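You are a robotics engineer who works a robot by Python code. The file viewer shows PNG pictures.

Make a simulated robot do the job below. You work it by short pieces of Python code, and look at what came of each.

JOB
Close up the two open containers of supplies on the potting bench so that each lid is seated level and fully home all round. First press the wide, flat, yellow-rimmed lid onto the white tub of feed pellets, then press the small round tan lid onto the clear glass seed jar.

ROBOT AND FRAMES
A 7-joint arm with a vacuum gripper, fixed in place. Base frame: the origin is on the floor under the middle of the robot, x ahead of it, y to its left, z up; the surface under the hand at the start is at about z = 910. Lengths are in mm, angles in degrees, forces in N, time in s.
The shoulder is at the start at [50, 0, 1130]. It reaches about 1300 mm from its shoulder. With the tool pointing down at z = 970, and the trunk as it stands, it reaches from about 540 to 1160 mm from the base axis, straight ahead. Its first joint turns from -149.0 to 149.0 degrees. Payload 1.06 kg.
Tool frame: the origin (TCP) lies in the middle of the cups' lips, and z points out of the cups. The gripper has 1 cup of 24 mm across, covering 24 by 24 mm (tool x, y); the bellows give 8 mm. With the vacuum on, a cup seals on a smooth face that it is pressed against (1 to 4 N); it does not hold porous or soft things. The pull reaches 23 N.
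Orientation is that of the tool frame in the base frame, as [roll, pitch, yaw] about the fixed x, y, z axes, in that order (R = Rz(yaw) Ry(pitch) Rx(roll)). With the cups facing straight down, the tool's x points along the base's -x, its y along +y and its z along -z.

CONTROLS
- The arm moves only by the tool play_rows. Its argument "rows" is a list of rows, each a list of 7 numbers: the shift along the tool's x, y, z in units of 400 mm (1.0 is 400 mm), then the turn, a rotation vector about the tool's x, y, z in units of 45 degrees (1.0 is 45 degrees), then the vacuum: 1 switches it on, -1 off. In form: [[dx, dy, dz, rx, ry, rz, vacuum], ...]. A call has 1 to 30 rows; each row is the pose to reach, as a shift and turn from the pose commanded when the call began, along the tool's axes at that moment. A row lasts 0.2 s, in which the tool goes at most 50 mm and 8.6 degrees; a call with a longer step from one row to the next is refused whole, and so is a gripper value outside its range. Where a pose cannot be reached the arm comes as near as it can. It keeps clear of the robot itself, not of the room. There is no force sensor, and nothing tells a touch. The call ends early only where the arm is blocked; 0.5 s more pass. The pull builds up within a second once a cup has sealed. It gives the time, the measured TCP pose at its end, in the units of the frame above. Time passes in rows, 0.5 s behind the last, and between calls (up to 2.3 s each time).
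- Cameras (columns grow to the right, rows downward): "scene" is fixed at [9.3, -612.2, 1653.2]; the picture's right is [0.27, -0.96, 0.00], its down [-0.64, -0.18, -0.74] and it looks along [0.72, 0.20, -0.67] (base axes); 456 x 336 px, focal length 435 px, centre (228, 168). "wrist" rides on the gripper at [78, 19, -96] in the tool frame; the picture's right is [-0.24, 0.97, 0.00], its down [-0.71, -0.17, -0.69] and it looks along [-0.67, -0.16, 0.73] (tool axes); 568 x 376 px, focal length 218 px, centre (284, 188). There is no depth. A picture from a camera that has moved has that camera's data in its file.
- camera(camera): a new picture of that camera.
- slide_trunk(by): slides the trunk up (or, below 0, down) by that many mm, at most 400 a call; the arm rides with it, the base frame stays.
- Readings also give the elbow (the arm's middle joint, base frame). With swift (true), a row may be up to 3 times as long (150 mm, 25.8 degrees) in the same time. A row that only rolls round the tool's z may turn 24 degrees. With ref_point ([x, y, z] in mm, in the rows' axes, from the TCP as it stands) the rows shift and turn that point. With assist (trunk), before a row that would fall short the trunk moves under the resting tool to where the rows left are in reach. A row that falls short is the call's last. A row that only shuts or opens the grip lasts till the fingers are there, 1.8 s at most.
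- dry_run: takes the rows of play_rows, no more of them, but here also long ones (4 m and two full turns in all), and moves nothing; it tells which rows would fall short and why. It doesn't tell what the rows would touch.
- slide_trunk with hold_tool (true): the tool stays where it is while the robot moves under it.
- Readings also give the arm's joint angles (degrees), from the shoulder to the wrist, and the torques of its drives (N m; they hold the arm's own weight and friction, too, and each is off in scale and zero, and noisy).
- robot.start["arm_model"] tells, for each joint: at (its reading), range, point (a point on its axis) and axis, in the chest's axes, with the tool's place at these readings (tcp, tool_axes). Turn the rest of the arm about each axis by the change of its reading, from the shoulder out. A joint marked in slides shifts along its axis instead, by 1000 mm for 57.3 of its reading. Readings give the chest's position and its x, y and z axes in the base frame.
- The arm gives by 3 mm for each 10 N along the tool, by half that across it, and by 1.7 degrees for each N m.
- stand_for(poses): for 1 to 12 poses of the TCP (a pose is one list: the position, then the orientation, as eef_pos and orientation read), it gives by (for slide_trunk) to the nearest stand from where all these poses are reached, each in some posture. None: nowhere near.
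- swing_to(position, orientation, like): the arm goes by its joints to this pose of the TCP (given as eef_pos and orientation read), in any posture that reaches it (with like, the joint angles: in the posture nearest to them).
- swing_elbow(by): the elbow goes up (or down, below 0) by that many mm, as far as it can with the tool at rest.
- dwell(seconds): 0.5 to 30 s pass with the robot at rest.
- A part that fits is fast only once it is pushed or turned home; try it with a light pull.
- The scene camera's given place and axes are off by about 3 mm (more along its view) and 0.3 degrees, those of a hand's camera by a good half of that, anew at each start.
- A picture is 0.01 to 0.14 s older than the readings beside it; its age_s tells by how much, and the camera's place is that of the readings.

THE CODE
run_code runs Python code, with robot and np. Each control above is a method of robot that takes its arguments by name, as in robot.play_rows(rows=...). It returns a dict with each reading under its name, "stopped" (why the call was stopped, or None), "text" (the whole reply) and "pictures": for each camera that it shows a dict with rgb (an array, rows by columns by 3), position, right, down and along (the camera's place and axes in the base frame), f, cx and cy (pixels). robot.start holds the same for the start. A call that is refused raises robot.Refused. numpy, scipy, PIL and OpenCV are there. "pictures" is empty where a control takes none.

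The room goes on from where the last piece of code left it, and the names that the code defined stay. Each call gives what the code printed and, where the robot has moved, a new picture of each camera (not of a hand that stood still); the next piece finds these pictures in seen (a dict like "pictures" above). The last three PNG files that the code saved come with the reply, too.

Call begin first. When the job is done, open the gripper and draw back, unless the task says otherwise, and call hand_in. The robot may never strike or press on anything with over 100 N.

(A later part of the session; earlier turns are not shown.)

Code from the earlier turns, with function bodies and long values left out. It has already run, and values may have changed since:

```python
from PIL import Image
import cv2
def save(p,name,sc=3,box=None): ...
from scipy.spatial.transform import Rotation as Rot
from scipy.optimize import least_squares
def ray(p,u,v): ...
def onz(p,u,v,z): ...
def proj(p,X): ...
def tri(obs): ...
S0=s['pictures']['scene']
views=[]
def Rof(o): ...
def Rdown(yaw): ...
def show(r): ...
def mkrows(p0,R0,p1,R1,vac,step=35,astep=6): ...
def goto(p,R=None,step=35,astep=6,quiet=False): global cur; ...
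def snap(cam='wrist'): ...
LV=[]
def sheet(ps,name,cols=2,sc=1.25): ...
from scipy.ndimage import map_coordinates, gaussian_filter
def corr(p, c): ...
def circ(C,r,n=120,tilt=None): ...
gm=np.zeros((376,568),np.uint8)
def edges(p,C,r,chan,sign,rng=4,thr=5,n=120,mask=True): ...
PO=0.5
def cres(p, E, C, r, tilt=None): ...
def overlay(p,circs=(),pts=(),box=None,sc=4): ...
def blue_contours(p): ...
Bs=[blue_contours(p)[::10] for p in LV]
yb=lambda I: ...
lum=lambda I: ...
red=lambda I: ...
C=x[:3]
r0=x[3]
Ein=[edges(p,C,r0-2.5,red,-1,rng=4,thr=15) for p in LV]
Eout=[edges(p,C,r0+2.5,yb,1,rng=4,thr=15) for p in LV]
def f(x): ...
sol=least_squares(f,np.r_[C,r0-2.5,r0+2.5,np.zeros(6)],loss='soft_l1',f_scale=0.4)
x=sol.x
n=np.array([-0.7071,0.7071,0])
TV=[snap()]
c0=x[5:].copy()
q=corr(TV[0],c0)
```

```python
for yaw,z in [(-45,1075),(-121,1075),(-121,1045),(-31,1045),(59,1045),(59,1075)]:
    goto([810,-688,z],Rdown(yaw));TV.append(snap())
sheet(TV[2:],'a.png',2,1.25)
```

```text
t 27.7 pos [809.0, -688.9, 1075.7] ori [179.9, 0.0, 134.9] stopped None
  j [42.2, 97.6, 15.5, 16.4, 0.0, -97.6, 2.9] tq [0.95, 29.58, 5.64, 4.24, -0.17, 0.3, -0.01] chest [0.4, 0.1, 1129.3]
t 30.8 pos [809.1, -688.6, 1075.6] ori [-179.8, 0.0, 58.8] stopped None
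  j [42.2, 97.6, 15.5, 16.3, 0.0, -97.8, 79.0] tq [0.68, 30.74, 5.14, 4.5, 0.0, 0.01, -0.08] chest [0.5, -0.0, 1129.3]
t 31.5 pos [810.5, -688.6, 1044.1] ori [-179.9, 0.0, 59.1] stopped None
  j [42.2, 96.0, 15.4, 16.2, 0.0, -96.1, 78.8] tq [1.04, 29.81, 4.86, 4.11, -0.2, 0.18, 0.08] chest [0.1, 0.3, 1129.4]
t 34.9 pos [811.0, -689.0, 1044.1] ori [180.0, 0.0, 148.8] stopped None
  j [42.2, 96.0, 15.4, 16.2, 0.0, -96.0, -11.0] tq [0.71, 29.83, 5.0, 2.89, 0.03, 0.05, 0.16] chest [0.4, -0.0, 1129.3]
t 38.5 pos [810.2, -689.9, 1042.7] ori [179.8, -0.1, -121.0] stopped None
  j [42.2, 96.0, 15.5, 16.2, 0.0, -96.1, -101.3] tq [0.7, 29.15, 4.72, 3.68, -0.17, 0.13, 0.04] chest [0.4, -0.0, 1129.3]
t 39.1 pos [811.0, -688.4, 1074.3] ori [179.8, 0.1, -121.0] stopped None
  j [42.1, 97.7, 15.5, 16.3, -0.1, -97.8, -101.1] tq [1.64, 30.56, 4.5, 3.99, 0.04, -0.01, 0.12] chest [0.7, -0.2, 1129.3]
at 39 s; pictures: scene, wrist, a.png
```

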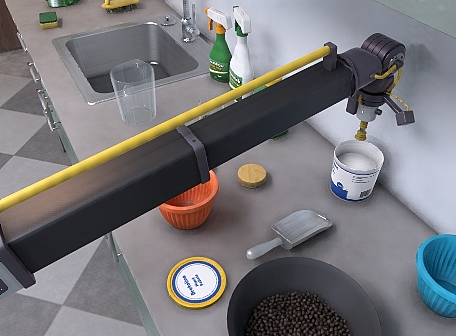

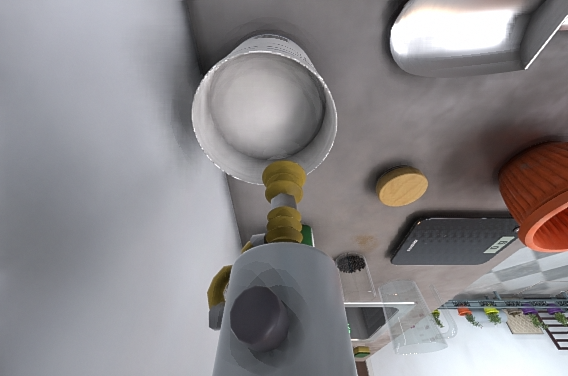

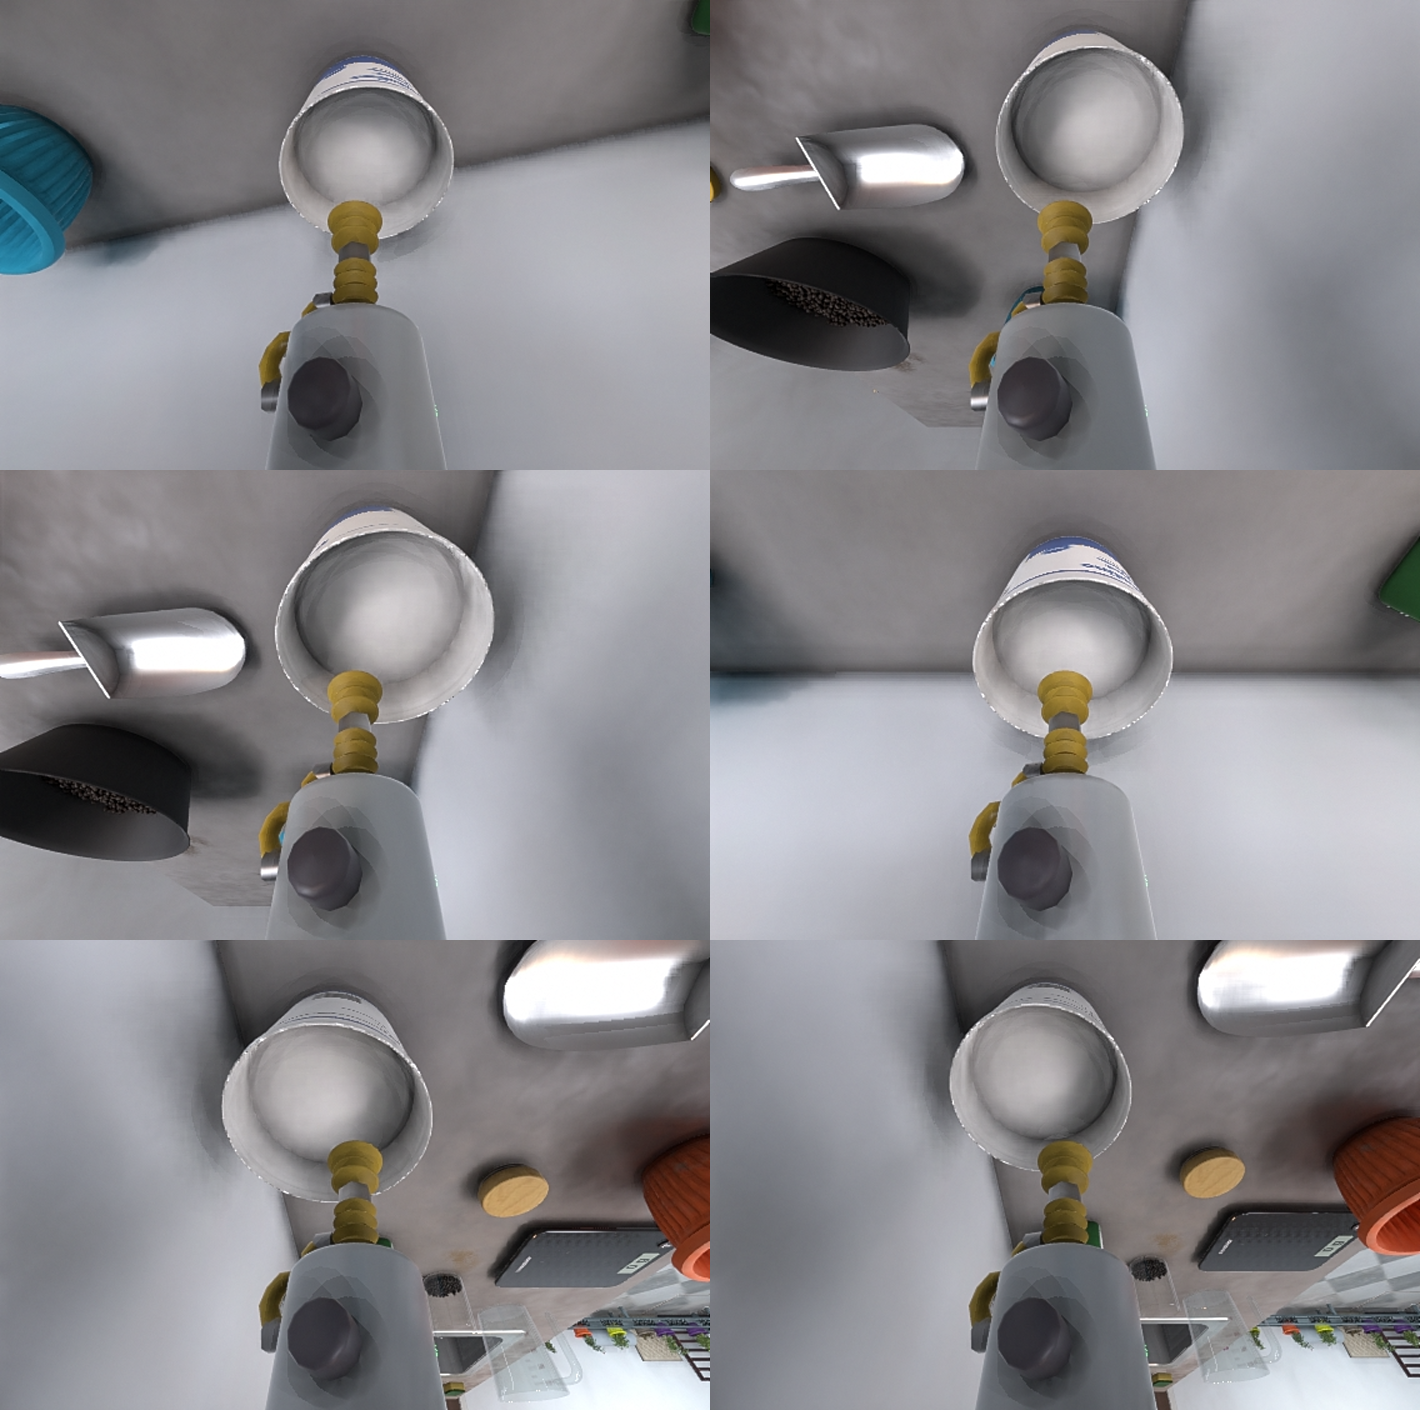

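```python
# rough init from hand-picked rim points (sheet px /1.25)
pts={2:[(279,165),(453,160),(362,86),(410,232)],3:[(996-710,135),(1184-710,130),(1088-710,46),(1105-710,222)],
4:[(275,620-470),(494,620-470),(385,529-470),(392,722-470)],5:[(973-710,660-470),(1173-710,660-470),(1075-710,578-470),(1110-710,735-470)],
6:[(222,1105-940),(432,1112-940),(320,1022-940),(318,1200-940)],7:[(950-710,1085-940),(1132-710,1092-940),(1040-710,1003-940),(1030-710,1168-940)]}
f=lambda x:np.concatenate([cres(corr(TV[i],c0),np.array(E)/1.25,x[:3],x[3]) for i,E in pts.items()])
sol=least_squares(f,[816,-692,1017,55]);xt=sol.x;print(xt,np.std(sol.fun))
sheet([overlay(corr(TV[i],c0),[(xt[:3],xt[3])],[],(170,30,410,215),3) for i in range(2,8)],'a.png',2,1)
```

```text
[ 823.18102596 -696.69318688 1017.86878091   55.37906092] 0.955561990622531
at 39 s; pictures: a.png
```

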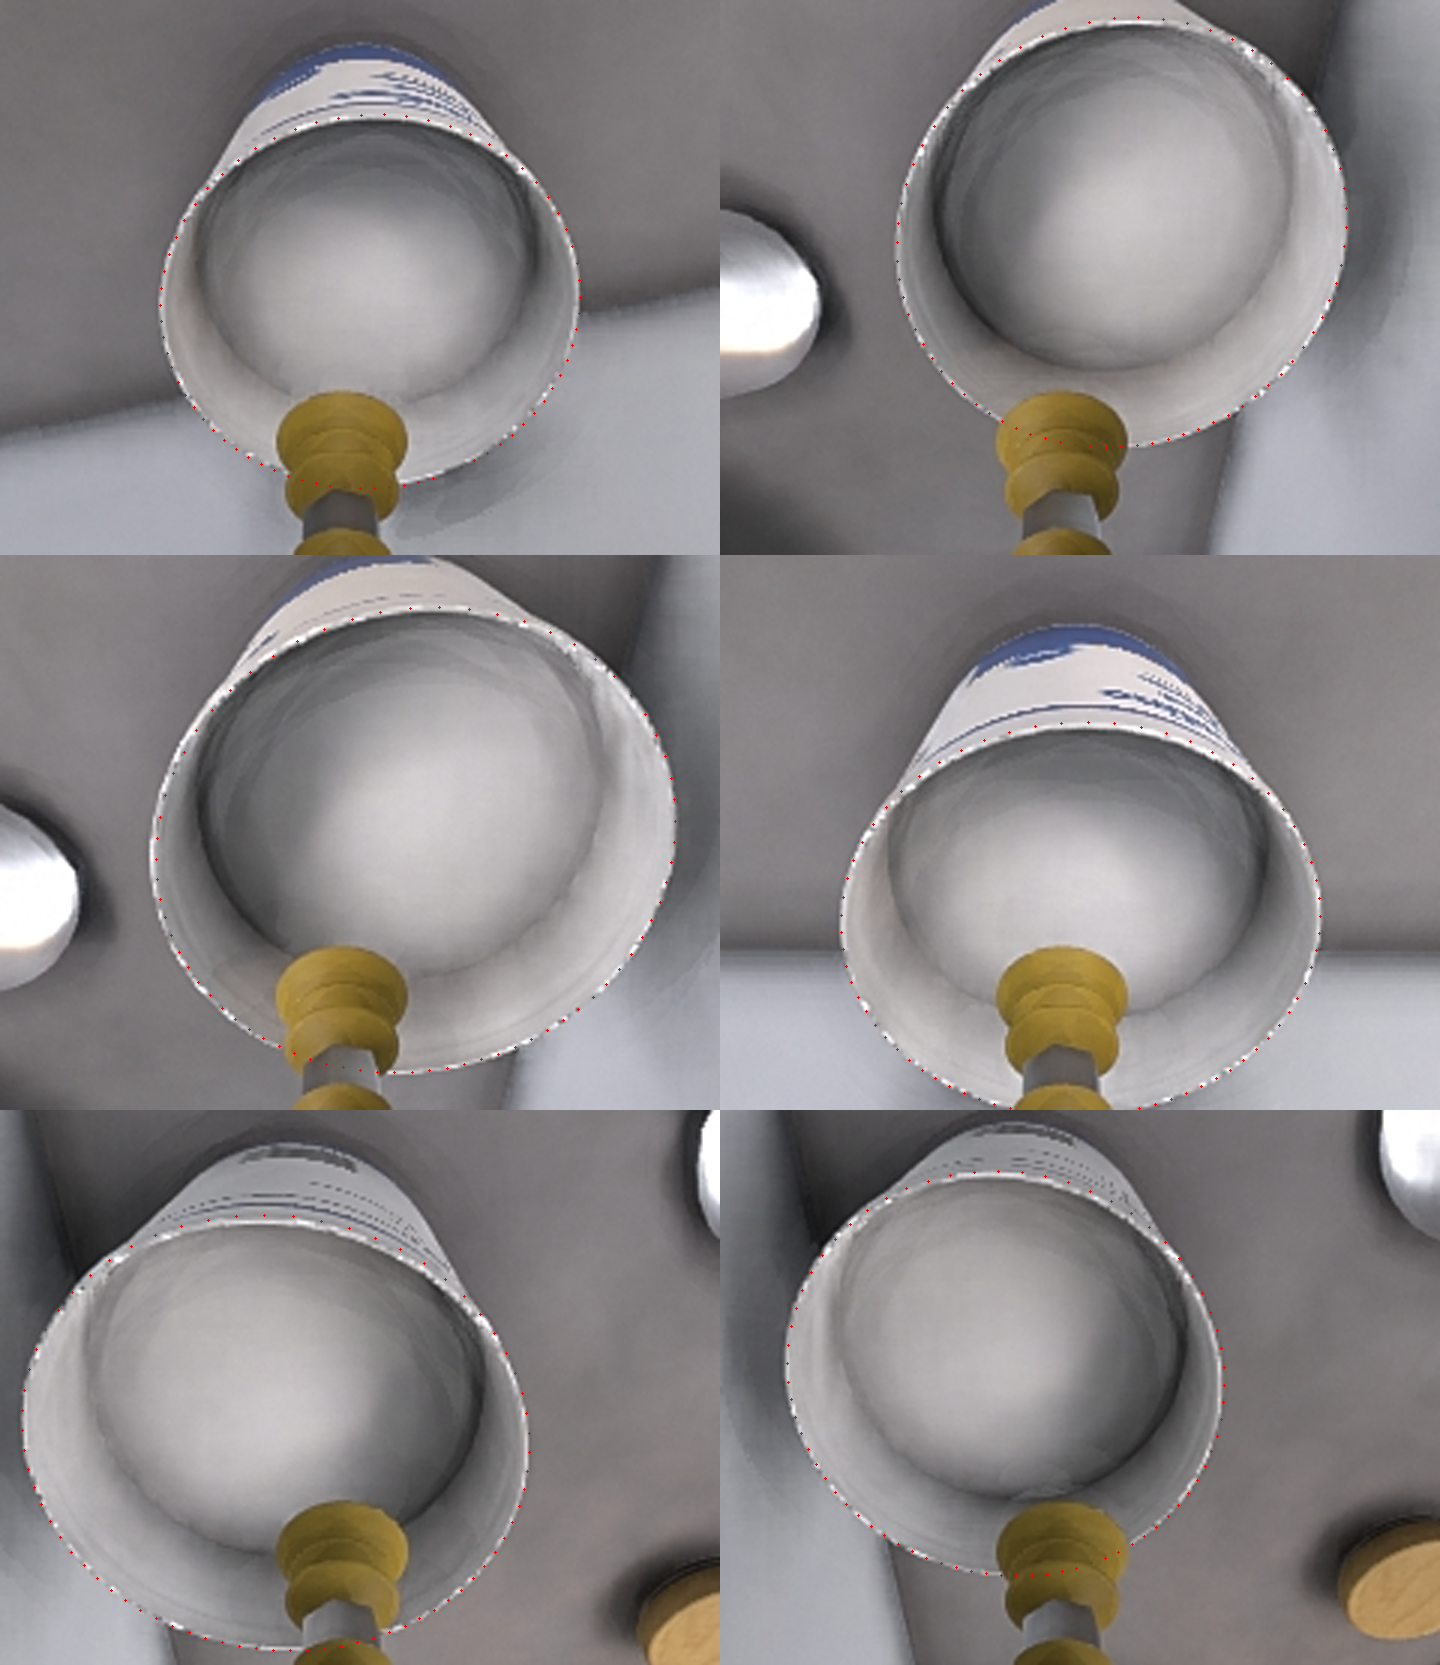

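```python
def ridge(p,C,r,rng=3,thr=8,n=160,sign=1,sig=0.7,chan=lum):
    P=proj(p,circ(C,r,n))
    T=np.roll(P,-1,0)-np.roll(P,1,0);N=np.c_[T[:,1],-T[:,0]];N/=np.linalg.norm(N,axis=1)[:,None]
    T=T/np.linalg.norm(T,axis=1)[:,None]
    I=gaussian_filter(chan(p['rgb'].astype(float)),sig)*sign
    ts=np.arange(-rng,rng+.01,0.1);out=[];H,Wd=I.shape
    for a,b,t in zip(P,N,T):
        if not(rng+3<a[0]<Wd-rng-3 and rng+3<a[1]<H-rng-3): continue
        if p.get('cam')=='wrist' and gm[int(a[1]),int(a[0])]: continue
        X=a+ts[:,None]*b
        f=lambda X: sum(map_coordinates(I,[(X+k*t)[:,1]-PO,(X+k*t)[:,0]-PO],order=1) for k in(-1,0,1))/3
        g=f(X)-np.maximum(f(X+1.8*b),f(X-1.8*b))
        i=np.argmax(g)
        if g[i]<thr or i<3 or i>len(ts)-4: continue
        m=(g>0.5*g[i])&(abs(ts-ts[i])<1.5); ww=g[m]-0.5*g[i]
        out.append(a+b*np.sum(ts[m]*ww)/ww.sum())
    return np.array(out).reshape(-1,2)
ET=[ridge(corr(p,c0),xt[:3],xt[3],thr=5) for p in TV]
print([len(e) for e in ET])
def pert(p,e):
    q=dict(p);Rm=Rot.from_rotvec(e[3:],degrees=True);t=p['tcp']
    q['position']=t+Rm.apply(p['position']-t)+e[:3]
    for k in('right','down','along'): q[k]=Rm.apply(p[k])
    return q
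def undist(E,k):
    d=(E-[284,188])/217.6
    return d*(1+k*(d**2).sum(1))[:,None]*217.6+[284,188]
def bundle(groups,x0s,c0,fitc=True,fitk=False,sp=0.4,sa=0.08,spx=0.6):
    # groups: list of list of (view,[E per radius]); x0s: list of [x,y,z,r...]
    vs=[]
    for g in groups:
        for p,_ in g:
            if not any(p is v for v in vs): vs.append(p)
    idx={id(v):i for i,v in enumerate(vs)}
    L=[len(a) for a in x0s];o=np.r_[0,np.cumsum(L)]
    def f(x):
        c=x[o[-1]:o[-1]+8] if fitc else c0
        e=x[o[-1]+(8 if fitc else 0):].reshape(-1,6);res=[]
        for gi,g in enumerate(groups):
            X=x[o[gi]:o[gi+1]]
            for p,Es in g:
                q=corr(pert(p,e[idx[id(p)]]),c[:7])
                for j,E in enumerate(Es):
                    if len(E):
                        r=cres(q,undist(E,c[7]),X[:3],X[3+j]); res.append(np.sign(r)*np.sqrt(2*0.16*(np.sqrt(1+r*r/0.16)-1))/spx)
        f.n=sum(len(r) for r in res)
        if fitc: res+=[c[:3]/2,c[3:6]/0.2,c[6:7]/(1 if fitk else .001),c[7:]/(0.03 if fitk else 1e-5)]
        res+=[(e[:,:3]/sp).ravel(),(e[:,3:]/sa).ravel()]
        return np.concatenate(res)
    x0=np.concatenate(list(x0s)+([c0] if fitc else [])+[np.zeros(6*len(vs))])
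    sol=least_squares(f,x0,diff_step=None,max_nfev=15,x_scale='jac');x=sol.x
    f(x);sd=np.sqrt(np.diag(np.linalg.pinv(sol.jac.T@sol.jac)))
    for gi in range(len(groups)): print('g',gi,x[o[gi]:o[gi+1]].round(2),'sd',sd[o[gi]:o[gi+1]].round(2))
    c=x[o[-1]:o[-1]+8] if fitc else c0
    e=x[o[-1]+(8 if fitc else 0):].reshape(-1,6)
    print('c',np.round(c,3),'px rms',np.std(sol.fun[:f.n])*spx,'pose rms',e.std(0).round(2))
    return [x[o[i]:o[i+1]] for i in range(len(groups))],c,e
np.set_printoptions(suppress=True,linewidth=160)
GL=[(p,[a[::2],b[::2]]) for p,a,b in zip(LV,Ein,Eout)];GT=[(p,[e]) for p,e in zip(TV,ET)]
import time;t0=time.time()
Xs,c1,e=bundle([GL,GT],[x[:5],xt],np.r_[c0,0,0]);print(time.time()-t0)
Xs2,c2,e2=bundle([GL,GT],Xs,c1,fitk=True)
```

```text
[53, 87, 100, 91, 105, 103, 94, 110]
g 0 [ 468.51 -424.25  918.6    42.     48.34] sd [0.19 0.19 2.26 0.26 0.3 ]
g 1 [ 823.   -696.15 1016.81   54.18] sd [0.19 0.19 2.14 0.29]
c [ 0.251  0.626  0.523  0.479  0.021  0.125 -0.    -0.   ] px rms 0.2739617829136155 pose rms [0.29 0.36 0.42 0.03 0.03 0.01]
28.183055877685547
g 0 [ 468.44 -424.29  919.11   42.44   48.85] sd [0.19 0.19 2.26 0.32 0.37]
g 1 [ 823.13 -696.22 1017.86   54.6 ] sd [0.21 0.19 2.17 0.34]
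c [ 0.401  1.151  1.03   0.374 -0.047  0.165 -1.479  0.01 ] px rms 0.27219095401378807 pose rms [0.3  0.36 0.37 0.03 0.03 0.01]
at 39 s; pictures: none, as the robot has not moved
```

```python
LID=Xs[0];TUB=Xs[1];CC=c1.copy()
goto([740,-620,1100],Rdown(20))
goto([468.6,-423.2,1100],Rdown(-31))
goto([468.6,-423.2,960],Rdown(-31))
goto([468.6,-423.2,930],Rdown(-31),step=10)
w=snap();
Image.fromarray(overlay(corr(w,CC[:7]),[(LID[:3],LID[3]),(LID[:3],LID[4]),(w['tcp'],12),(LID[:3],12)],[],(160,60,410,260),5)).save('a.png')
```

```text
t 40.9 pos [739.8, -620.6, 1099.5] ori [-179.9, 0.0, -160.2] stopped None
  j [42.0, 100.0, 12.9, 13.6, 0.0, -99.9, -61.8] tq [0.7, 27.31, 5.85, 4.94, -0.04, -0.18, 0.03] chest [0.5, -0.1, 1129.3]
t 43.3 pos [468.5, -423.0, 1098.6] ori [179.9, 0.0, 148.7] stopped None
  j [45.3, 105.2, 3.6, 4.2, 0.1, -105.2, -14.0] tq [1.22, 17.38, 10.0, 7.56, 0.04, 0.04, -0.01] chest [0.6, -0.1, 1129.3]
t 44.7 pos [469.8, -422.6, 960.1] ori [179.9, 0.0, 148.9] stopped None
  j [45.3, 92.1, 3.0, 3.6, 0.1, -92.2, -14.1] tq [1.47, 17.68, 1.69, 1.95, -0.1, 0.1, 0.11] chest [0.4, 0.1, 1129.4]
t 45.8 pos [469.8, -423.8, 930.1] ori [179.9, 0.0, 148.9] stopped None
  j [45.3, 89.3, 3.0, 3.6, 0.1, -89.4, -14.1] tq [1.65, 17.68, -0.47, -0.23, 0.0, 0.08, 0.09] chest [0.5, -0.0, 1129.3]
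at 46 s; pictures: scene, wrist, a.png
```

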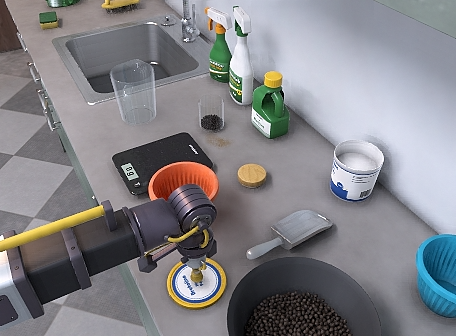

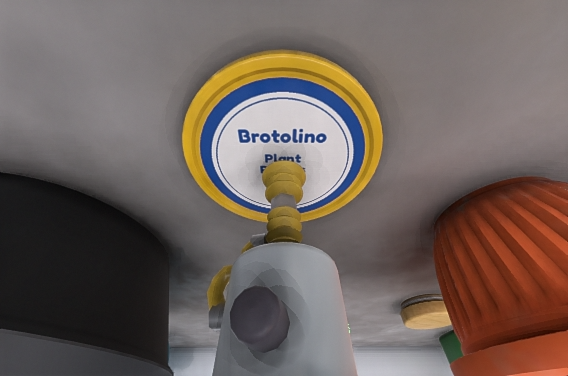

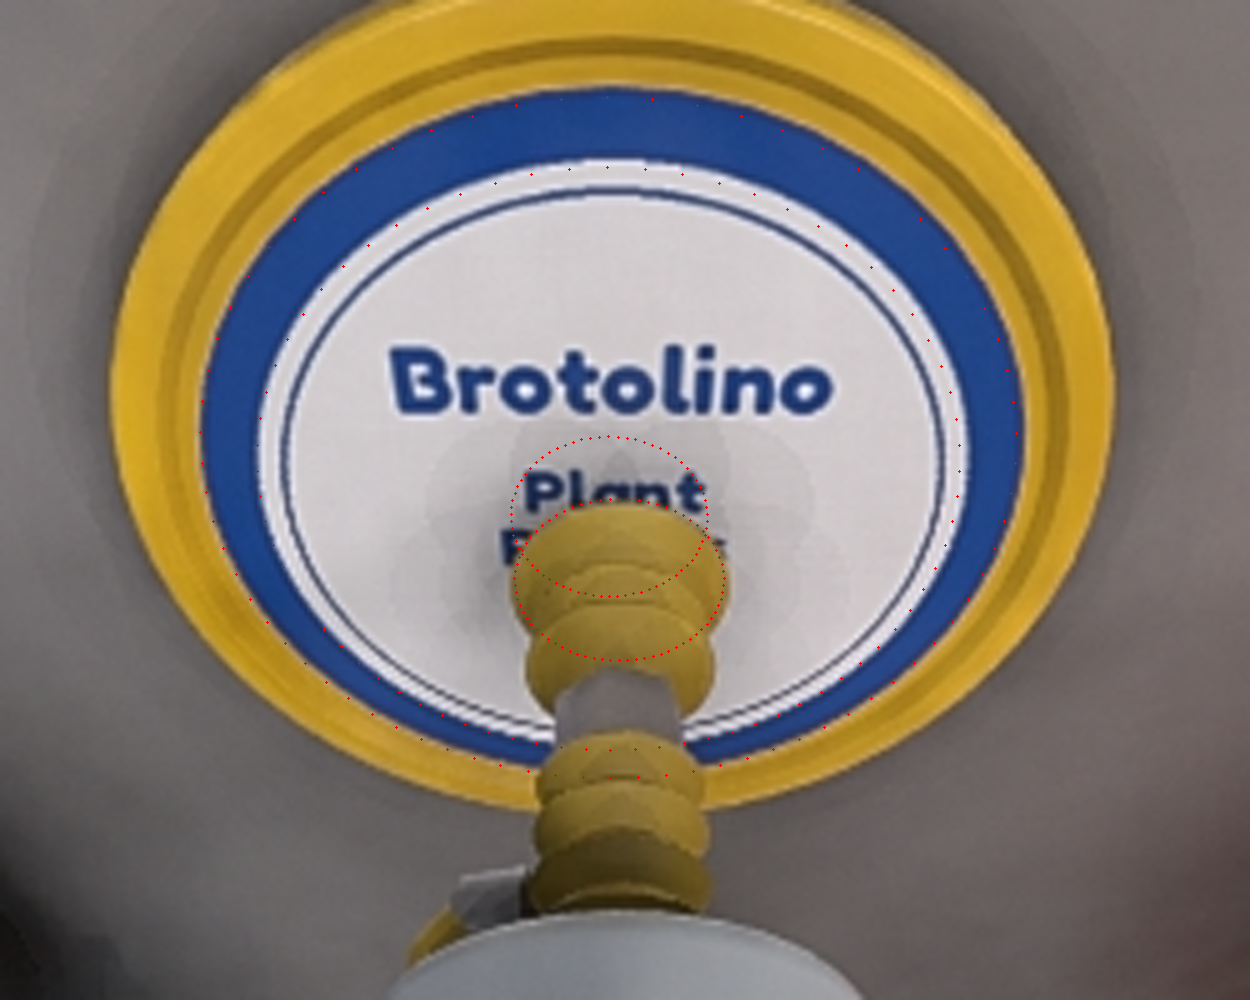

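```python
def cres(p,E,C,r,tilt=None):
    # analytic Sampson pixel distance to projected circle
    Rm=np.eye(3) if tilt is None else Rot.from_rotvec([tilt[0],tilt[1],0],degrees=True).as_matrix()
    M=np.array([p['right'],p['down'],p['along']]);K=np.array([[p['f'],0,p['cx']],[0,p['f'],p['cy']],[0,0,1]])
    H=K@M@np.c_[Rm[:,0],Rm[:,1],np.array(C)-p['position']];Hi=np.linalg.inv(H)
    X=np.c_[E,np.ones(len(E))]@Hi.T;xy=X[:,:2]/X[:,2:]
    rho=np.linalg.norm(xy,axis=1);nn=xy/rho[:,None]
    g=np.c_[[( (Hi[:2,k][None]-xy*Hi[2,k])/X[:,2:]*nn).sum(1) for k in(0,1)]].T
    return (rho-r)/np.linalg.norm(g,axis=1)
def lidedges(p,C):
    q=corr(p,CC[:7])
    return [edges(q,C,LID[3],red,-1,rng=4,thr=15,n=80),edges(q,C,LID[4],yb,1,rng=4,thr=15,n=80)]
GL.append((w,lidedges(w,LID[:3])))
t0=time.time()
Xs,c1,e=bundle([GL,GT],[LID,TUB],CC);print(e.round(2))
Xs2,c2,e2=bundle([GL,GT],Xs,c1,fitk=True);print(time.time()-t0)
```

```text
g 0 [ 468.47 -424.07  919.32   41.86   48.19] sd [0.18 0.18 2.14 0.2  0.23]
g 1 [ 822.94 -696.13 1017.48   53.96] sd [0.19 0.19 2.1  0.24]
c [ 0.182  0.825  0.687  0.43   0.029  0.159 -0.     0.   ] px rms 0.26426772152159683 pose rms [0.3  0.44 0.4  0.03 0.04 0.01]
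[[-0.2   0.46 -0.07  0.03  0.   -0.  ]
 [-0.3   0.44  0.32  0.02 -0.01 -0.  ]
 [ 0.64 -0.53 -0.41 -0.02 -0.04  0.  ]
 [-0.15  0.03  0.58 -0.02  0.02 -0.  ]
 [-0.32  0.4  -0.19  0.02  0.03 -0.  ]
 [ 0.33 -0.8  -0.23 -0.04 -0.05  0.  ]
 [ 0.12 -0.19  0.32 -0.04 -0.05 -0.01]
 [ 0.18 -0.77  0.56 -0.04 -0.02 -0.02]
 [ 0.21  0.24  0.47  0.04  0.01  0.  ]
 [ 0.2   0.48 -0.37  0.06 -0.01  0.01]
 [ 0.19 -0.28 -0.85  0.07 -0.04 -0.  ]
 [-0.29  0.2  -0.04  0.01  0.03  0.  ]
 [-0.16 -0.06 -0.13 -0.01  0.02 -0.  ]
 [-0.46  0.37  0.03 -0.01  0.08  0.  ]]
g 0 [ 468.44 -424.15  920.08   42.32   48.73] sd [0.18 0.18 2.15 0.26 0.3 ]
g 1 [ 823.09 -696.22 1018.7    54.45] sd [0.2  0.19 2.13 0.3 ]
c [ 0.321  1.39   1.238  0.291 -0.04   0.202 -1.69   0.012] px rms 0.26237529493986783 pose rms [0.29 0.4  0.34 0.03 0.03 0.01]
11.560733318328857
at 46 s; pictures: none, as the robot has not moved
```

```python
LID=Xs[0];TUB=Xs[1];CC=c1.copy()
goto([467.5,-423.3,922],step=5)
w1=snap()
VAC=1
goto([467.5,-423.3,915],step=2)
cur=robot.dwell(seconds=1.2);show(cur)
w2=snap()
goto([467.5,-423.3,950],step=8)
w3=snap()
sheet([overlay(p,box=(160,50,410,270),sc=3) for p in(w1,w2,w3)]+[cv2.resize(snap('scene')['rgb'][215:325,135:260],(750,660),interpolation=cv2.INTER_CUBIC)],'a.png',2,1)
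```

```text
t 46.6 pos [467.7, -423.4, 923.1] ori [179.9, 0.0, 148.9] stopped None
  j [45.4, 88.5, 3.0, 3.6, 0.1, -88.6, -14.3] tq [1.47, 17.39, -0.34, -0.15, 0.03, 0.02, -0.05] chest [0.4, 0.1, 1129.3]
t 47.6 pos [467.4, -423.5, 917.3] ori [179.9, 0.1, 148.9] stopped None
  j [45.4, 88.1, 3.0, 3.6, 0.1, -88.1, -14.3] tq [0.86, -0.76, 0.07, 0.59, 0.04, 0.12, 0.08] chest [0.1, 0.4, 1129.5]
t 48.8 pos [468.1, -423.9, 916.4] ori [179.9, 0.1, 148.9] stopped None
  j [45.4, 88.0, 3.0, 3.6, 0.1, -88.1, -14.3] tq [0.96, -0.05, 0.02, 0.24, -0.12, 0.03, 0.13] chest [0.2, 0.3, 1129.3]
t 50.2 pos [468.1, -422.9, 950.9] ori [179.9, 0.0, 148.9] stopped None
  j [45.4, 91.2, 3.0, 3.6, 0.1, -91.3, -14.3] tq [0.68, 4.37, 1.43, -0.18, -0.04, 0.07, 0.08] chest [0.4, 0.2, 1129.3]
at 50 s; pictures: scene, wrist, a.png
```

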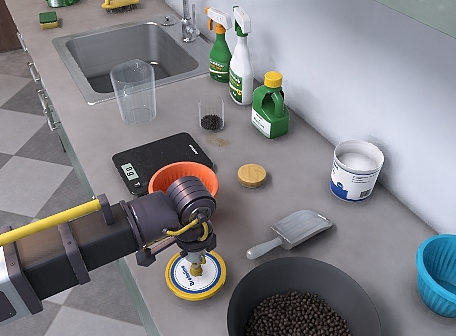

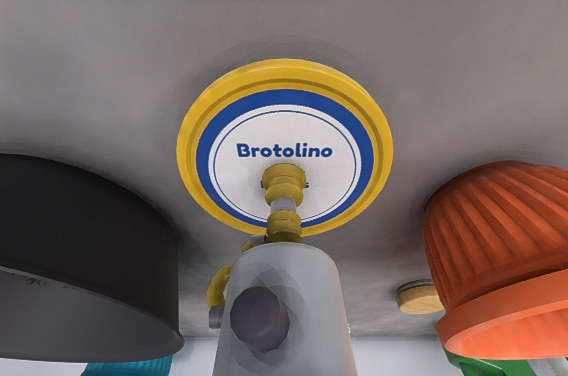

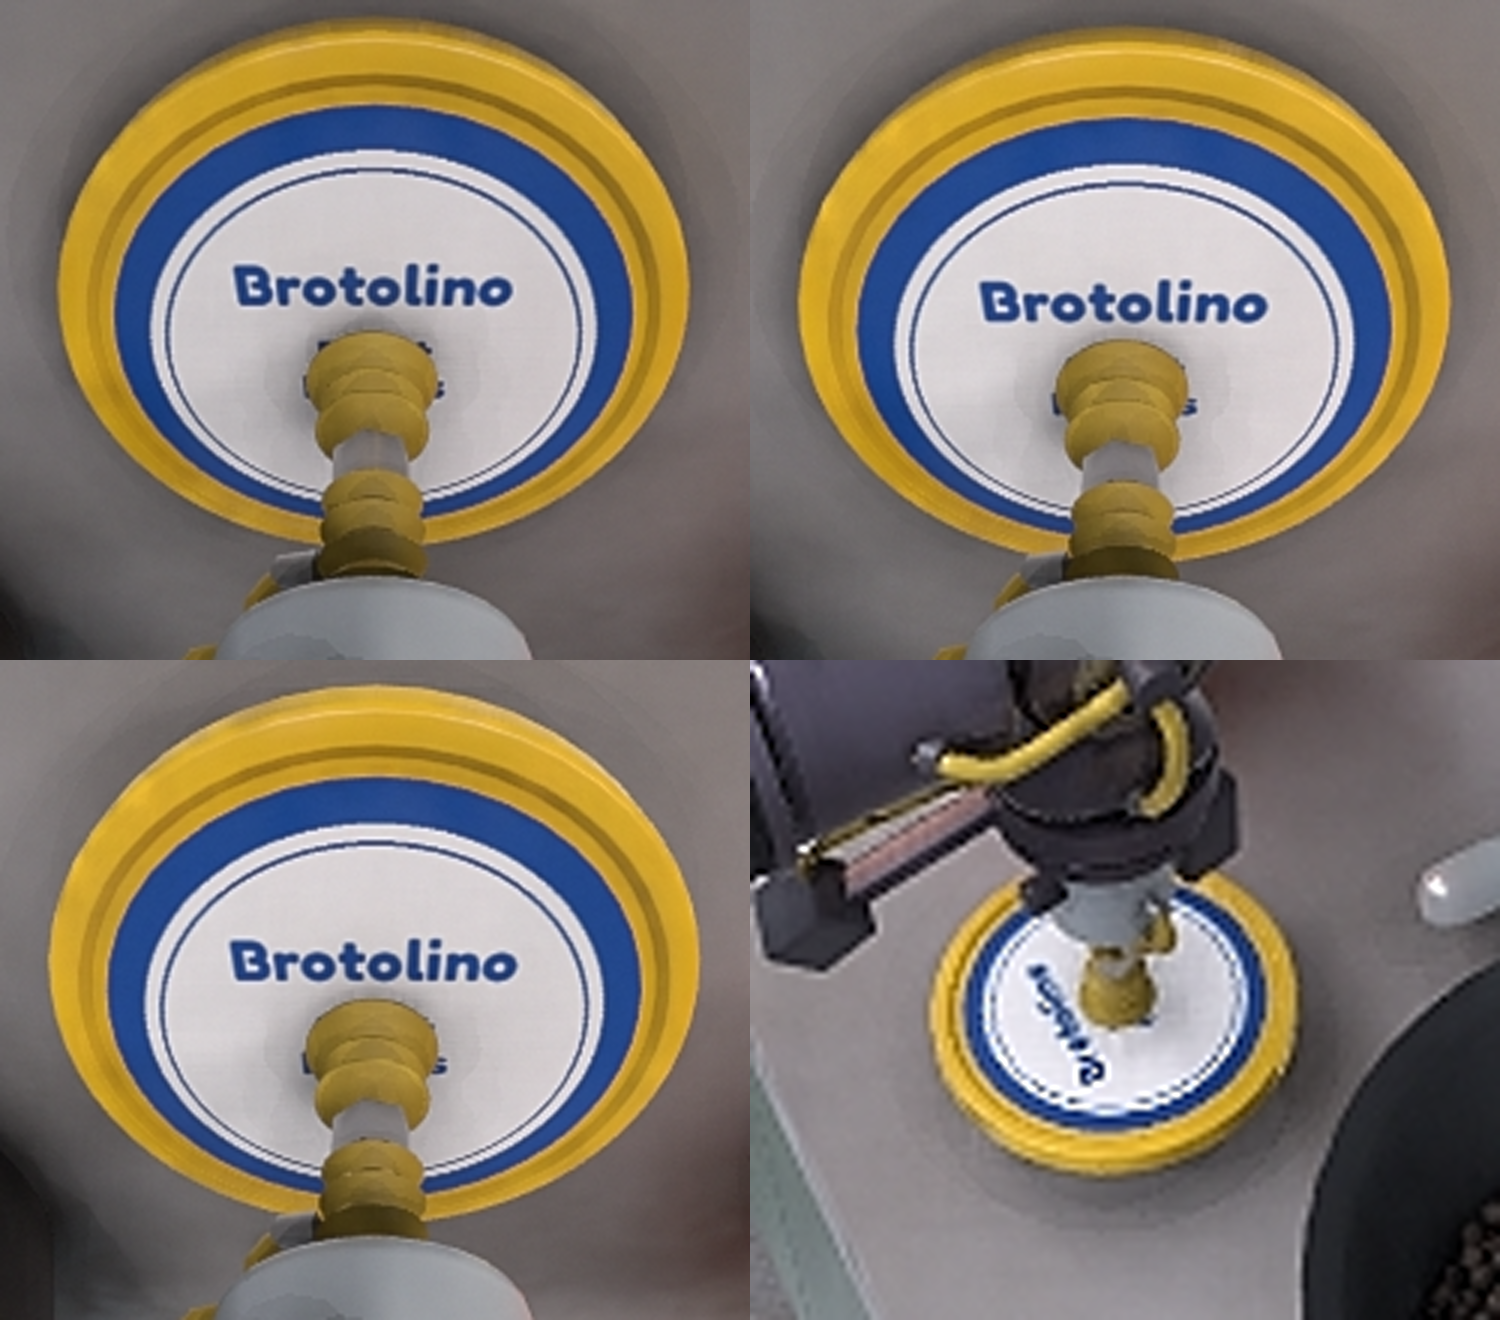

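```python
cur=robot.dwell(seconds=1);show(cur)
goto([467.5,-423.3,1000],step=15)
goto([467.5,-423.3,1080],step=20)
w4=snap()
def held(p):
    q=corr(p,CC[:7]);C=p['tcp']+[0,0,2.]
    for it in range(2):
        Es=[edges(q,C,LID[3],red,-1,rng=4,thr=15,n=120),edges(q,C,LID[4],yb,1,rng=4,thr=15,n=120)]
        f=lambda x:np.concatenate([cres(q,Es[0],x[:3],LID[3],x[3:5]),cres(q,Es[1],x[:3],LID[4],x[3:5])])
        sol=least_squares(f,np.r_[C,0,0],loss='soft_l1',f_scale=0.4);C=sol.x[:3]
    s2=least_squares(lambda x:f(np.r_[x,0,0]),C,loss='soft_l1',f_scale=0.4)
    print('rel tcp',(C-p['tcp']).round(2),'tilt',sol.x[3:].round(2),np.std(sol.fun).round(2),'| level fit',(s2.x-p['tcp']).round(2),s2.x.round(2),np.std(s2.fun).round(2))
    return s2.x
for p in(w1,w2,w3,w4): held(p)
```

```text
t 51.2 pos [468.1, -422.9, 950.6] ori [179.9, 0.0, 148.9] stopped None
  j [45.4, 91.2, 3.0, 3.6, 0.1, -91.3, -14.3] tq [0.29, 4.11, -0.22, 0.23, 0.07, 0.08, 0.03] chest [0.4, 0.1, 1129.3]
t 52.3 pos [468.4, -422.4, 999.0] ori [179.9, 0.0, 148.9] stopped None
  j [45.4, 96.0, 3.1, 3.7, 0.1, -96.1, -14.3] tq [1.53, 4.68, 1.74, 0.87, -0.09, 0.27, -0.06] chest [0.4, 0.1, 1129.3]
t 53.8 pos [467.8, -424.3, 1080.2] ori [179.9, 0.0, 148.9] stopped None
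  j [45.4, 103.5, 3.5, 4.1, 0.1, -103.6, -14.3] tq [0.48, 5.25, 3.59, 1.15, -0.11, 0.01, 0.04] chest [0.4, 0.1, 1129.3]
rel tcp [ 0.12  0.63 -4.69] tilt [0.41 0.4 ] 0.13 | level fit [ 0.16  0.6  -4.9 ] [ 467.86 -422.8   918.2 ] 0.19
rel tcp [1.43 1.05 2.4 ] tilt [0.41 0.34] 0.09 | level fit [1.53 0.97 2.19] [ 469.63 -422.93  918.59] 0.2
rel tcp [-0.5  -0.86  0.2 ] tilt [0.24 0.29] 0.1 | level fit [-0.44 -0.93  0.05] [ 467.66 -423.83  950.95] 0.16
rel tcp [0.92 0.02 1.48] tilt [0.35 0.33] 0.09 | level fit [ 1.01 -0.05  1.29] [ 468.81 -424.35 1081.49] 0.18
at 54 s; pictures: scene, wrist
```

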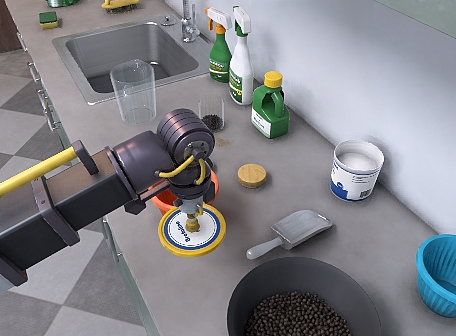

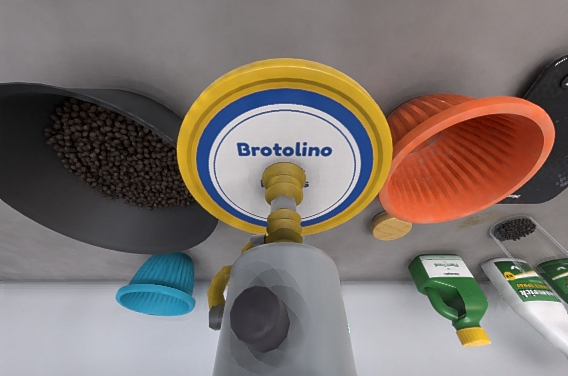

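```python
rel=[]
for p in views:
    if p['cam']=='wrist':
        M=np.c_[p['right'],p['down'],p['along']]
        rel.append(np.r_[p['R'].inv().apply(p['position']-p['tcp']),Rot.from_matrix(p['R'].inv().as_matrix()@M).as_rotvec(degrees=True)])
rel=np.array(rel);print(rel.round(2));mnt=np.median(rel,0);print(mnt,rel.std(0))
r=robot.camera(camera='wrist');print(r['text'],r['pictures']['wrist']['position'],w4['position'])
```

```text
[[ 77.1   18.13 -96.63 -30.41 -38.81  98.13]
 [ 77.77  18.14 -95.5  -30.51 -38.95  98.19]
 [ 77.17  17.63 -95.6  -30.49 -38.94  98.16]
 [ 78.7   18.16 -96.07 -30.75 -38.89  98.03]
 [ 77.43  19.7  -95.03 -30.63 -38.82  98.02]
 [ 79.33  19.93 -96.27 -30.46 -38.82  98.12]
 [ 77.27  19.12 -95.03 -30.52 -39.04  98.13]
 [ 78.62  18.91 -94.73 -30.56 -38.96  97.93]
 [ 76.75  19.48 -93.87 -30.41 -39.04  98.03]
 [ 77.84  20.1  -94.87 -30.59 -38.85  97.93]
 [ 77.53  18.58 -97.23 -30.42 -38.87  98.21]
 [ 78.06  18.08 -96.   -30.42 -38.91  98.08]
 [ 77.82  18.31 -96.6  -30.71 -38.82  97.99]
 [ 78.77  18.12 -95.87 -30.44 -38.91  98.01]
 [ 78.66  19.05 -96.17 -30.41 -38.86  98.14]
 [ 78.01  18.74 -93.67 -30.5  -38.73  98.05]
 [ 77.12  19.88 -95.9  -30.42 -38.73  98.17]
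 [ 78.12  17.38 -93.67 -30.51 -38.95  98.04]
 [ 77.2   18.76 -95.87 -30.48 -38.82  98.1 ]]
[ 77.8176252   18.74001272 -95.86739856 -30.49456426 -38.87231375  98.07696232] [0.68572641 0.77624382 0.98280996 0.09907187 0.08479884 0.08070701]
taken [ 411.3 -368.5 1176.1] [ 411.3 -368.5 1176.1]
at 54 s; pictures: none, as the robot has not moved
```

```python
MNT=np.array([77.9,18.8,-95.7]);MR=Rot.from_rotvec([-30.5,-38.87,98.08],degrees=True)
def tcp_of(p):
    M=Rot.from_matrix(np.c_[p['right'],p['down'],p['along']]);R=M*MR.inv()
    return p['position']-R.apply(MNT),R
cm=[[468,-418,1030]]+[[468,-418,980]]*4+[[468.6,-423.2,930],[720,-600,1130],[780,-657,1075]]+[[810,-688,z] for z in(1075,1075,1045,1045,1045,1075)]
for p,ee,c in zip([g[0] for g in GL+GT],e,cm):
    t,R=tcp_of(pert(p,ee));t0_,_=tcp_of(p);print('fit-cmd',(t-c).round(2),'cam-cmd',(t0_-c).round(2),'eef-cmd',(p['tcp']-c).round(2),'zaxis',np.degrees(R.apply([0,0,1])[:2]).round(2))
for p in(w1,w2,w3,w4):
    t,R=tcp_of(p);X=held(p);print('   in tool',R.inv().apply(X-t).round(2),'base',(X-t).round(2))
```

```text
fit-cmd [ 0.97 -1.78 -0.7 ] cam-cmd [ 1.17 -2.23 -0.64] eef-cmd [ 1.  -1.4 -0.5] zaxis [0.05 0.04]
fit-cmd [ 0.16 -2.47 -0.03] cam-cmd [ 0.45 -2.91 -0.35] eef-cmd [-0.3 -1.6 -0.3] zaxis [0.04 0.  ]
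fit-cmd [ 0.81 -1.71 -0.24] cam-cmd [ 0.18 -1.18  0.18] eef-cmd [-0.2 -0.7 -0.4] zaxis [-0.17  0.16]
fit-cmd [ 0.88 -1.47 -0.22] cam-cmd [ 1.04 -1.5  -0.8 ] eef-cmd [-0.1 -0.9 -0.2] zaxis [-0.04 -0.09]
fit-cmd [ 0.93 -1.84 -0.31] cam-cmd [ 1.24 -2.24 -0.12] eef-cmd [-0.3 -1.1 -0.6] zaxis [ 0.03 -0.11]
fit-cmd [ 0.83 -0.83  0.25] cam-cmd [ 0.5  -0.03  0.48] eef-cmd [ 1.2 -0.6  0.1] zaxis [0.03 0.06]
fit-cmd [ 1.51 -2.38 -0.09] cam-cmd [ 1.39 -2.2  -0.4 ] eef-cmd [ 0.8 -1.7  0.1] zaxis [ 0.07 -0.03]
fit-cmd [ 1.1  -0.8   0.15] cam-cmd [ 0.92 -0.03 -0.42] eef-cmd [ 1.2 -0.5  0.4] zaxis [ 0.03 -0.01]
fit-cmd [ 0.32 -1.24 -0.57] cam-cmd [ 0.11 -1.48 -1.03] eef-cmd [-1.  -0.9  0.7] zaxis [-0.02 -0.03]
fit-cmd [ 0.49 -1.07 -0.53] cam-cmd [ 0.28 -1.56 -0.15] eef-cmd [-0.9 -0.6  0.6] zaxis [-0.19  0.11]
fit-cmd [ 0.24 -0.88 -0.29] cam-cmd [ 0.05 -0.6   0.56] eef-cmd [ 0.5 -0.6 -0.9] zaxis [-0.01  0.16]
fit-cmd [ 0.08 -1.43 -0.65] cam-cmd [ 0.38 -1.63 -0.61] eef-cmd [ 1.  -1.  -0.9] zaxis [-0.09 -0.03]
fit-cmd [ 0.33 -1.75 -1.4 ] cam-cmd [ 0.48 -1.69 -1.27] eef-cmd [ 0.2 -1.9 -2.3] zaxis [-0.28  0.16]
fit-cmd [ 0.74 -1.18 -0.49] cam-cmd [ 1.2  -1.54 -0.52] eef-cmd [ 1.  -0.4 -0.7] zaxis [-0.13  0.12]
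rel tcp [ 0.12  0.63 -4.69] tilt [0.41 0.4 ] 0.13 | level fit [ 0.16  0.6  -4.9 ] [ 467.86 -422.8   918.2 ] 0.19
   in tool [-0.03  0.42  2.75] base [ 0.25  0.35 -2.75]
rel tcp [1.43 1.05 2.4 ] tilt [0.41 0.34] 0.09 | level fit [1.53 0.97 2.19] [ 469.63 -422.93  918.59] 0.2
   in tool [-0.27  0.48 -2.19] base [0.48 0.27 2.2 ]
rel tcp [-0.5  -0.86  0.2 ] tilt [0.24 0.29] 0.1 | level fit [-0.44 -0.93  0.05] [ 467.66 -423.83  950.95] 0.16
   in tool [-0.24  0.47 -1.99] base [0.45 0.28 1.99]
rel tcp [0.92 0.02 1.48] tilt [0.35 0.33] 0.09 | level fit [ 1.01 -0.05  1.29] [ 468.81 -424.35 1081.49] 0.18
   in tool [-0.26  0.48 -1.18] base [0.47 0.27 1.18]
at 54 s; pictures: none, as the robot has not moved
```

```python
goto([780,-657,1075],step=30)
AIM=np.array([822.1,-695.2])
goto([*AIM,1070],step=15)
h1=snap()
goto([*AIM,1040],step=8)
h2=snap();sc=snap('scene')
for p in(h1,h2): held(p)
sheet([overlay(corr(p,CC[:7]),[(TUB[:3],TUB[3]+0.7)],[],(160,30,410,250),3) for p in(h1,h2)],'a.png',2,1)
save(sc,'b.png',8,(315,110,405,210))
```

```text
t 57.0 pos [780.3, -657.8, 1075.5] ori [179.9, 0.0, 148.8] stopped None
  j [42.0, 98.0, 14.4, 14.9, 0.1, -98.1, -10.8] tq [1.3, 6.7, 2.49, 0.83, 0.07, 0.25, 0.0] chest [0.3, 0.2, 1129.3]
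t 58.3 pos [822.4, -697.6, 1070.7] ori [179.9, 0.0, 148.9] stopped None
  j [42.1, 97.3, 16.0, 16.6, 0.1, -97.4, -10.9] tq [1.22, 7.7, 2.76, 0.81, -0.03, 0.33, -0.06] chest [0.4, 0.1, 1129.3]
t 59.5 pos [822.1, -696.2, 1040.1] ori [179.9, 0.0, 148.9] stopped None
  j [42.0, 95.6, 15.9, 16.4, 0.1, -95.7, -10.9] tq [0.87, 6.59, 0.91, 0.53, -0.07, 0.17, 0.05] chest [0.4, 0.1, 1129.3]
rel tcp [1.98 1.4  1.27] tilt [0.31 0.22] 0.09 | level fit [2.06 1.35 1.11] [ 824.46 -696.25 1071.81] 0.16
rel tcp [ 0.65  0.01 -0.35] tilt [0.36 0.37] 0.1 | level fit [ 0.74 -0.08 -0.57] [ 822.84 -696.28 1039.53] 0.19
at 60 s; pictures: scene, wrist, a.png, b.png
```

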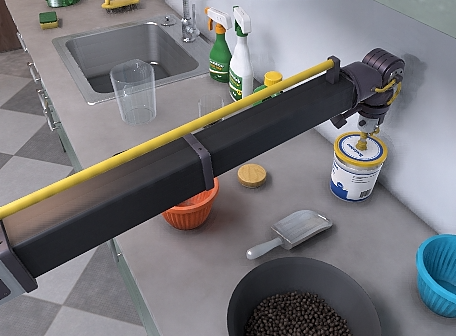

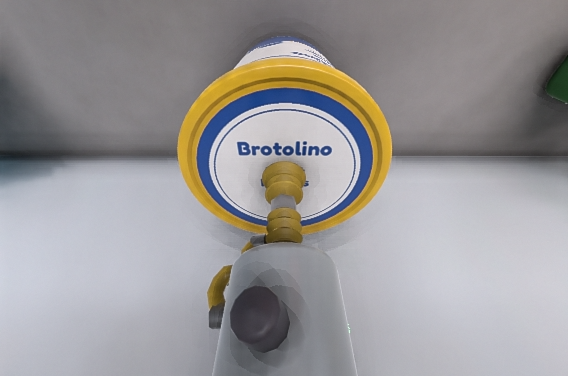

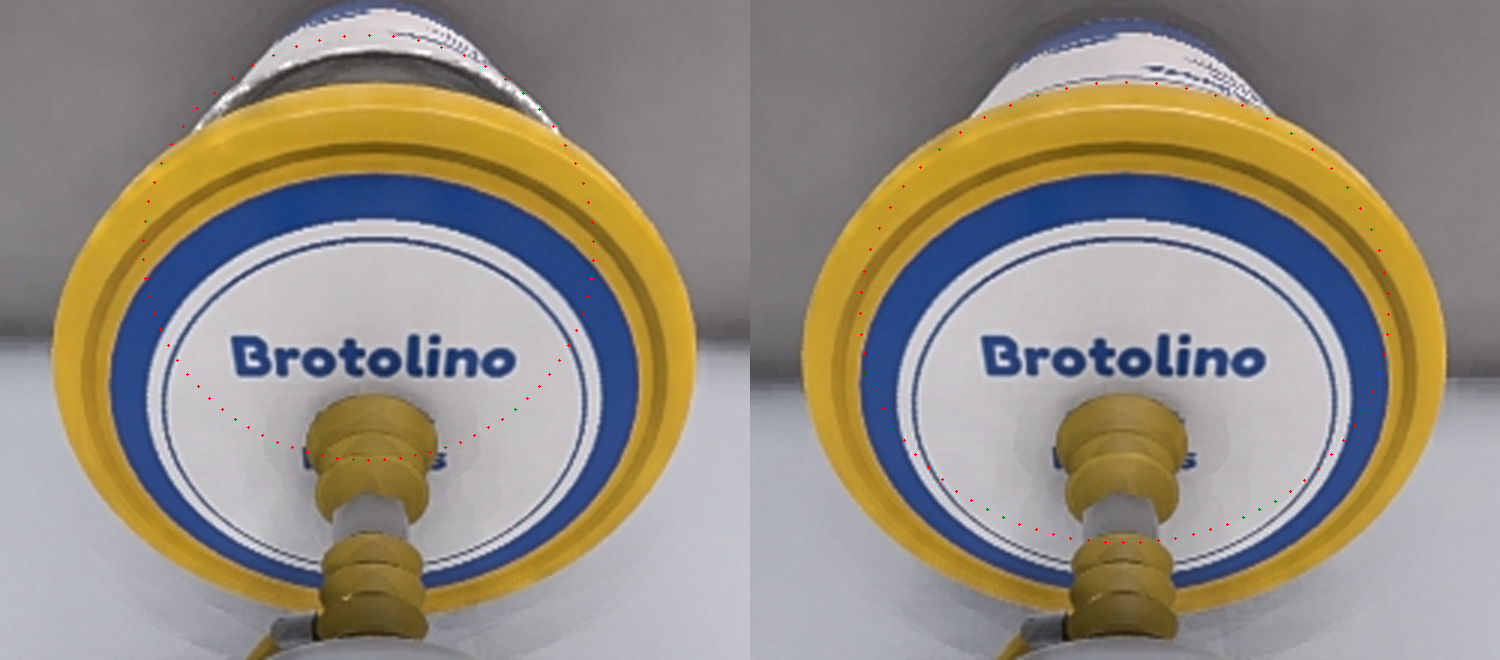

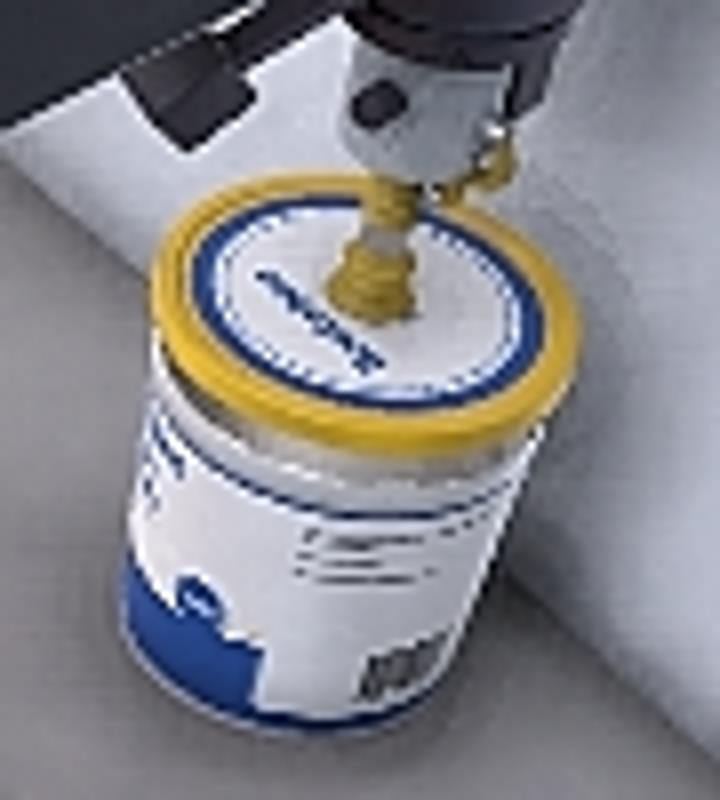

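```python
def wallline(p):
    q=corr(p,CC[:7]);I=gaussian_filter(p['rgb'].astype(float).mean(2),1.0);out=[]
    for u in (60,110,150,420,460,500):
        col=I[:,u-8:u+8].mean(1);g=np.gradient(col);v=110+np.argmax(g[110:200])
        v=v+0.5*(g[v-1]-g[v+1])/(g[v-1]-2*g[v]+g[v+1])
        out.append(n@onz(q,u,v+.5,910))
    return np.round(out,1)
for nm,p in [('TV5',TV[5]),('h1',h1),('h2',h2)]:
    t,R=tcp_of(p);print(nm,t.round(1),np.degrees(R.apply([0,0,1])[:2]).round(2),p['age_s'],wallline(p))
HV=[]
for z in (1060,1070,1075):
    goto([*AIM,z],step=10);cur=robot.dwell(seconds=1);p=snap();HV.append(p)
    t,R=tcp_of(p);print(z,t.round(1),np.degrees(R.apply([0,0,1])[:2]).round(2),p['age_s'],wallline(p))
sheet([overlay(corr(p,CC[:7]),[(TUB[:3],TUB[3])],[],(200,10,370,110),4) for p in [h1]+HV],'a.png',2,1)
```

```text
TV5 [ 810.4 -689.6 1044.4] [-0.06 -0.04] 0.052 [-1157.3 -1148.5 -1149.1 -1157.4 -1157.1 -1158.1]
h1 [ 824.  -696.6 1071.2] [0.11 0.1 ] 0.034 [-1179.1 -1158.2 -1158.2 -1158.1 -1151.2 -1159.8]
h2 [ 822.4 -696.5 1039.1] [-0.03  0.16] 0.048 [-1156.3 -1155.5 -1155.3 -1148.3 -1148.2 -1148.2]
t 60.5 pos [822.2, -694.8, 1059.8] ori [179.9, 0.0, 148.9] stopped None
  j [42.0, 96.7, 16.0, 16.5, 0.1, -96.8, -10.9] tq [-0.15, 7.0, 1.64, 1.01, 0.03, 0.0, 0.1] chest [0.4, 0.1, 1129.3]
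1060 [ 822.6 -696.9 1059.5] [0.05 0.16] 0.043 [-1158.1 -1157.6 -1157.5 -1157.2 -1157.2 -1157.4]
t 62.3 pos [822.0, -696.0, 1070.0] ori [179.9, 0.0, 148.9] stopped None
  j [42.0, 97.3, 16.0, 16.5, 0.1, -97.4, -10.9] tq [0.55, 6.98, 2.41, 0.08, 0.02, 0.14, 0.17] chest [0.3, 0.2, 1129.3]
1070 [ 822.5 -696.4 1070.1] [ 0.02 -0.01] 0.039 [-1157.1 -1156.7 -1156.7 -1157.7 -1157.4 -1157.7]
t 63.8 pos [820.9, -696.7, 1073.0] ori [179.9, 0.0, 148.9] stopped None
  j [42.0, 97.5, 16.0, 16.6, 0.1, -97.6, -10.9] tq [0.87, 7.26, 2.65, 1.75, -0.02, -0.03, -0.03] chest [0.3, 0.2, 1129.3]
1075 [ 822.3 -696.2 1074.5] [0.03 0.13] 0.036 [-1155.2 -1155.  -1148.9 -1156.8 -1157.2 -1157.5]
at 65 s; pictures: scene, wrist, a.png
```

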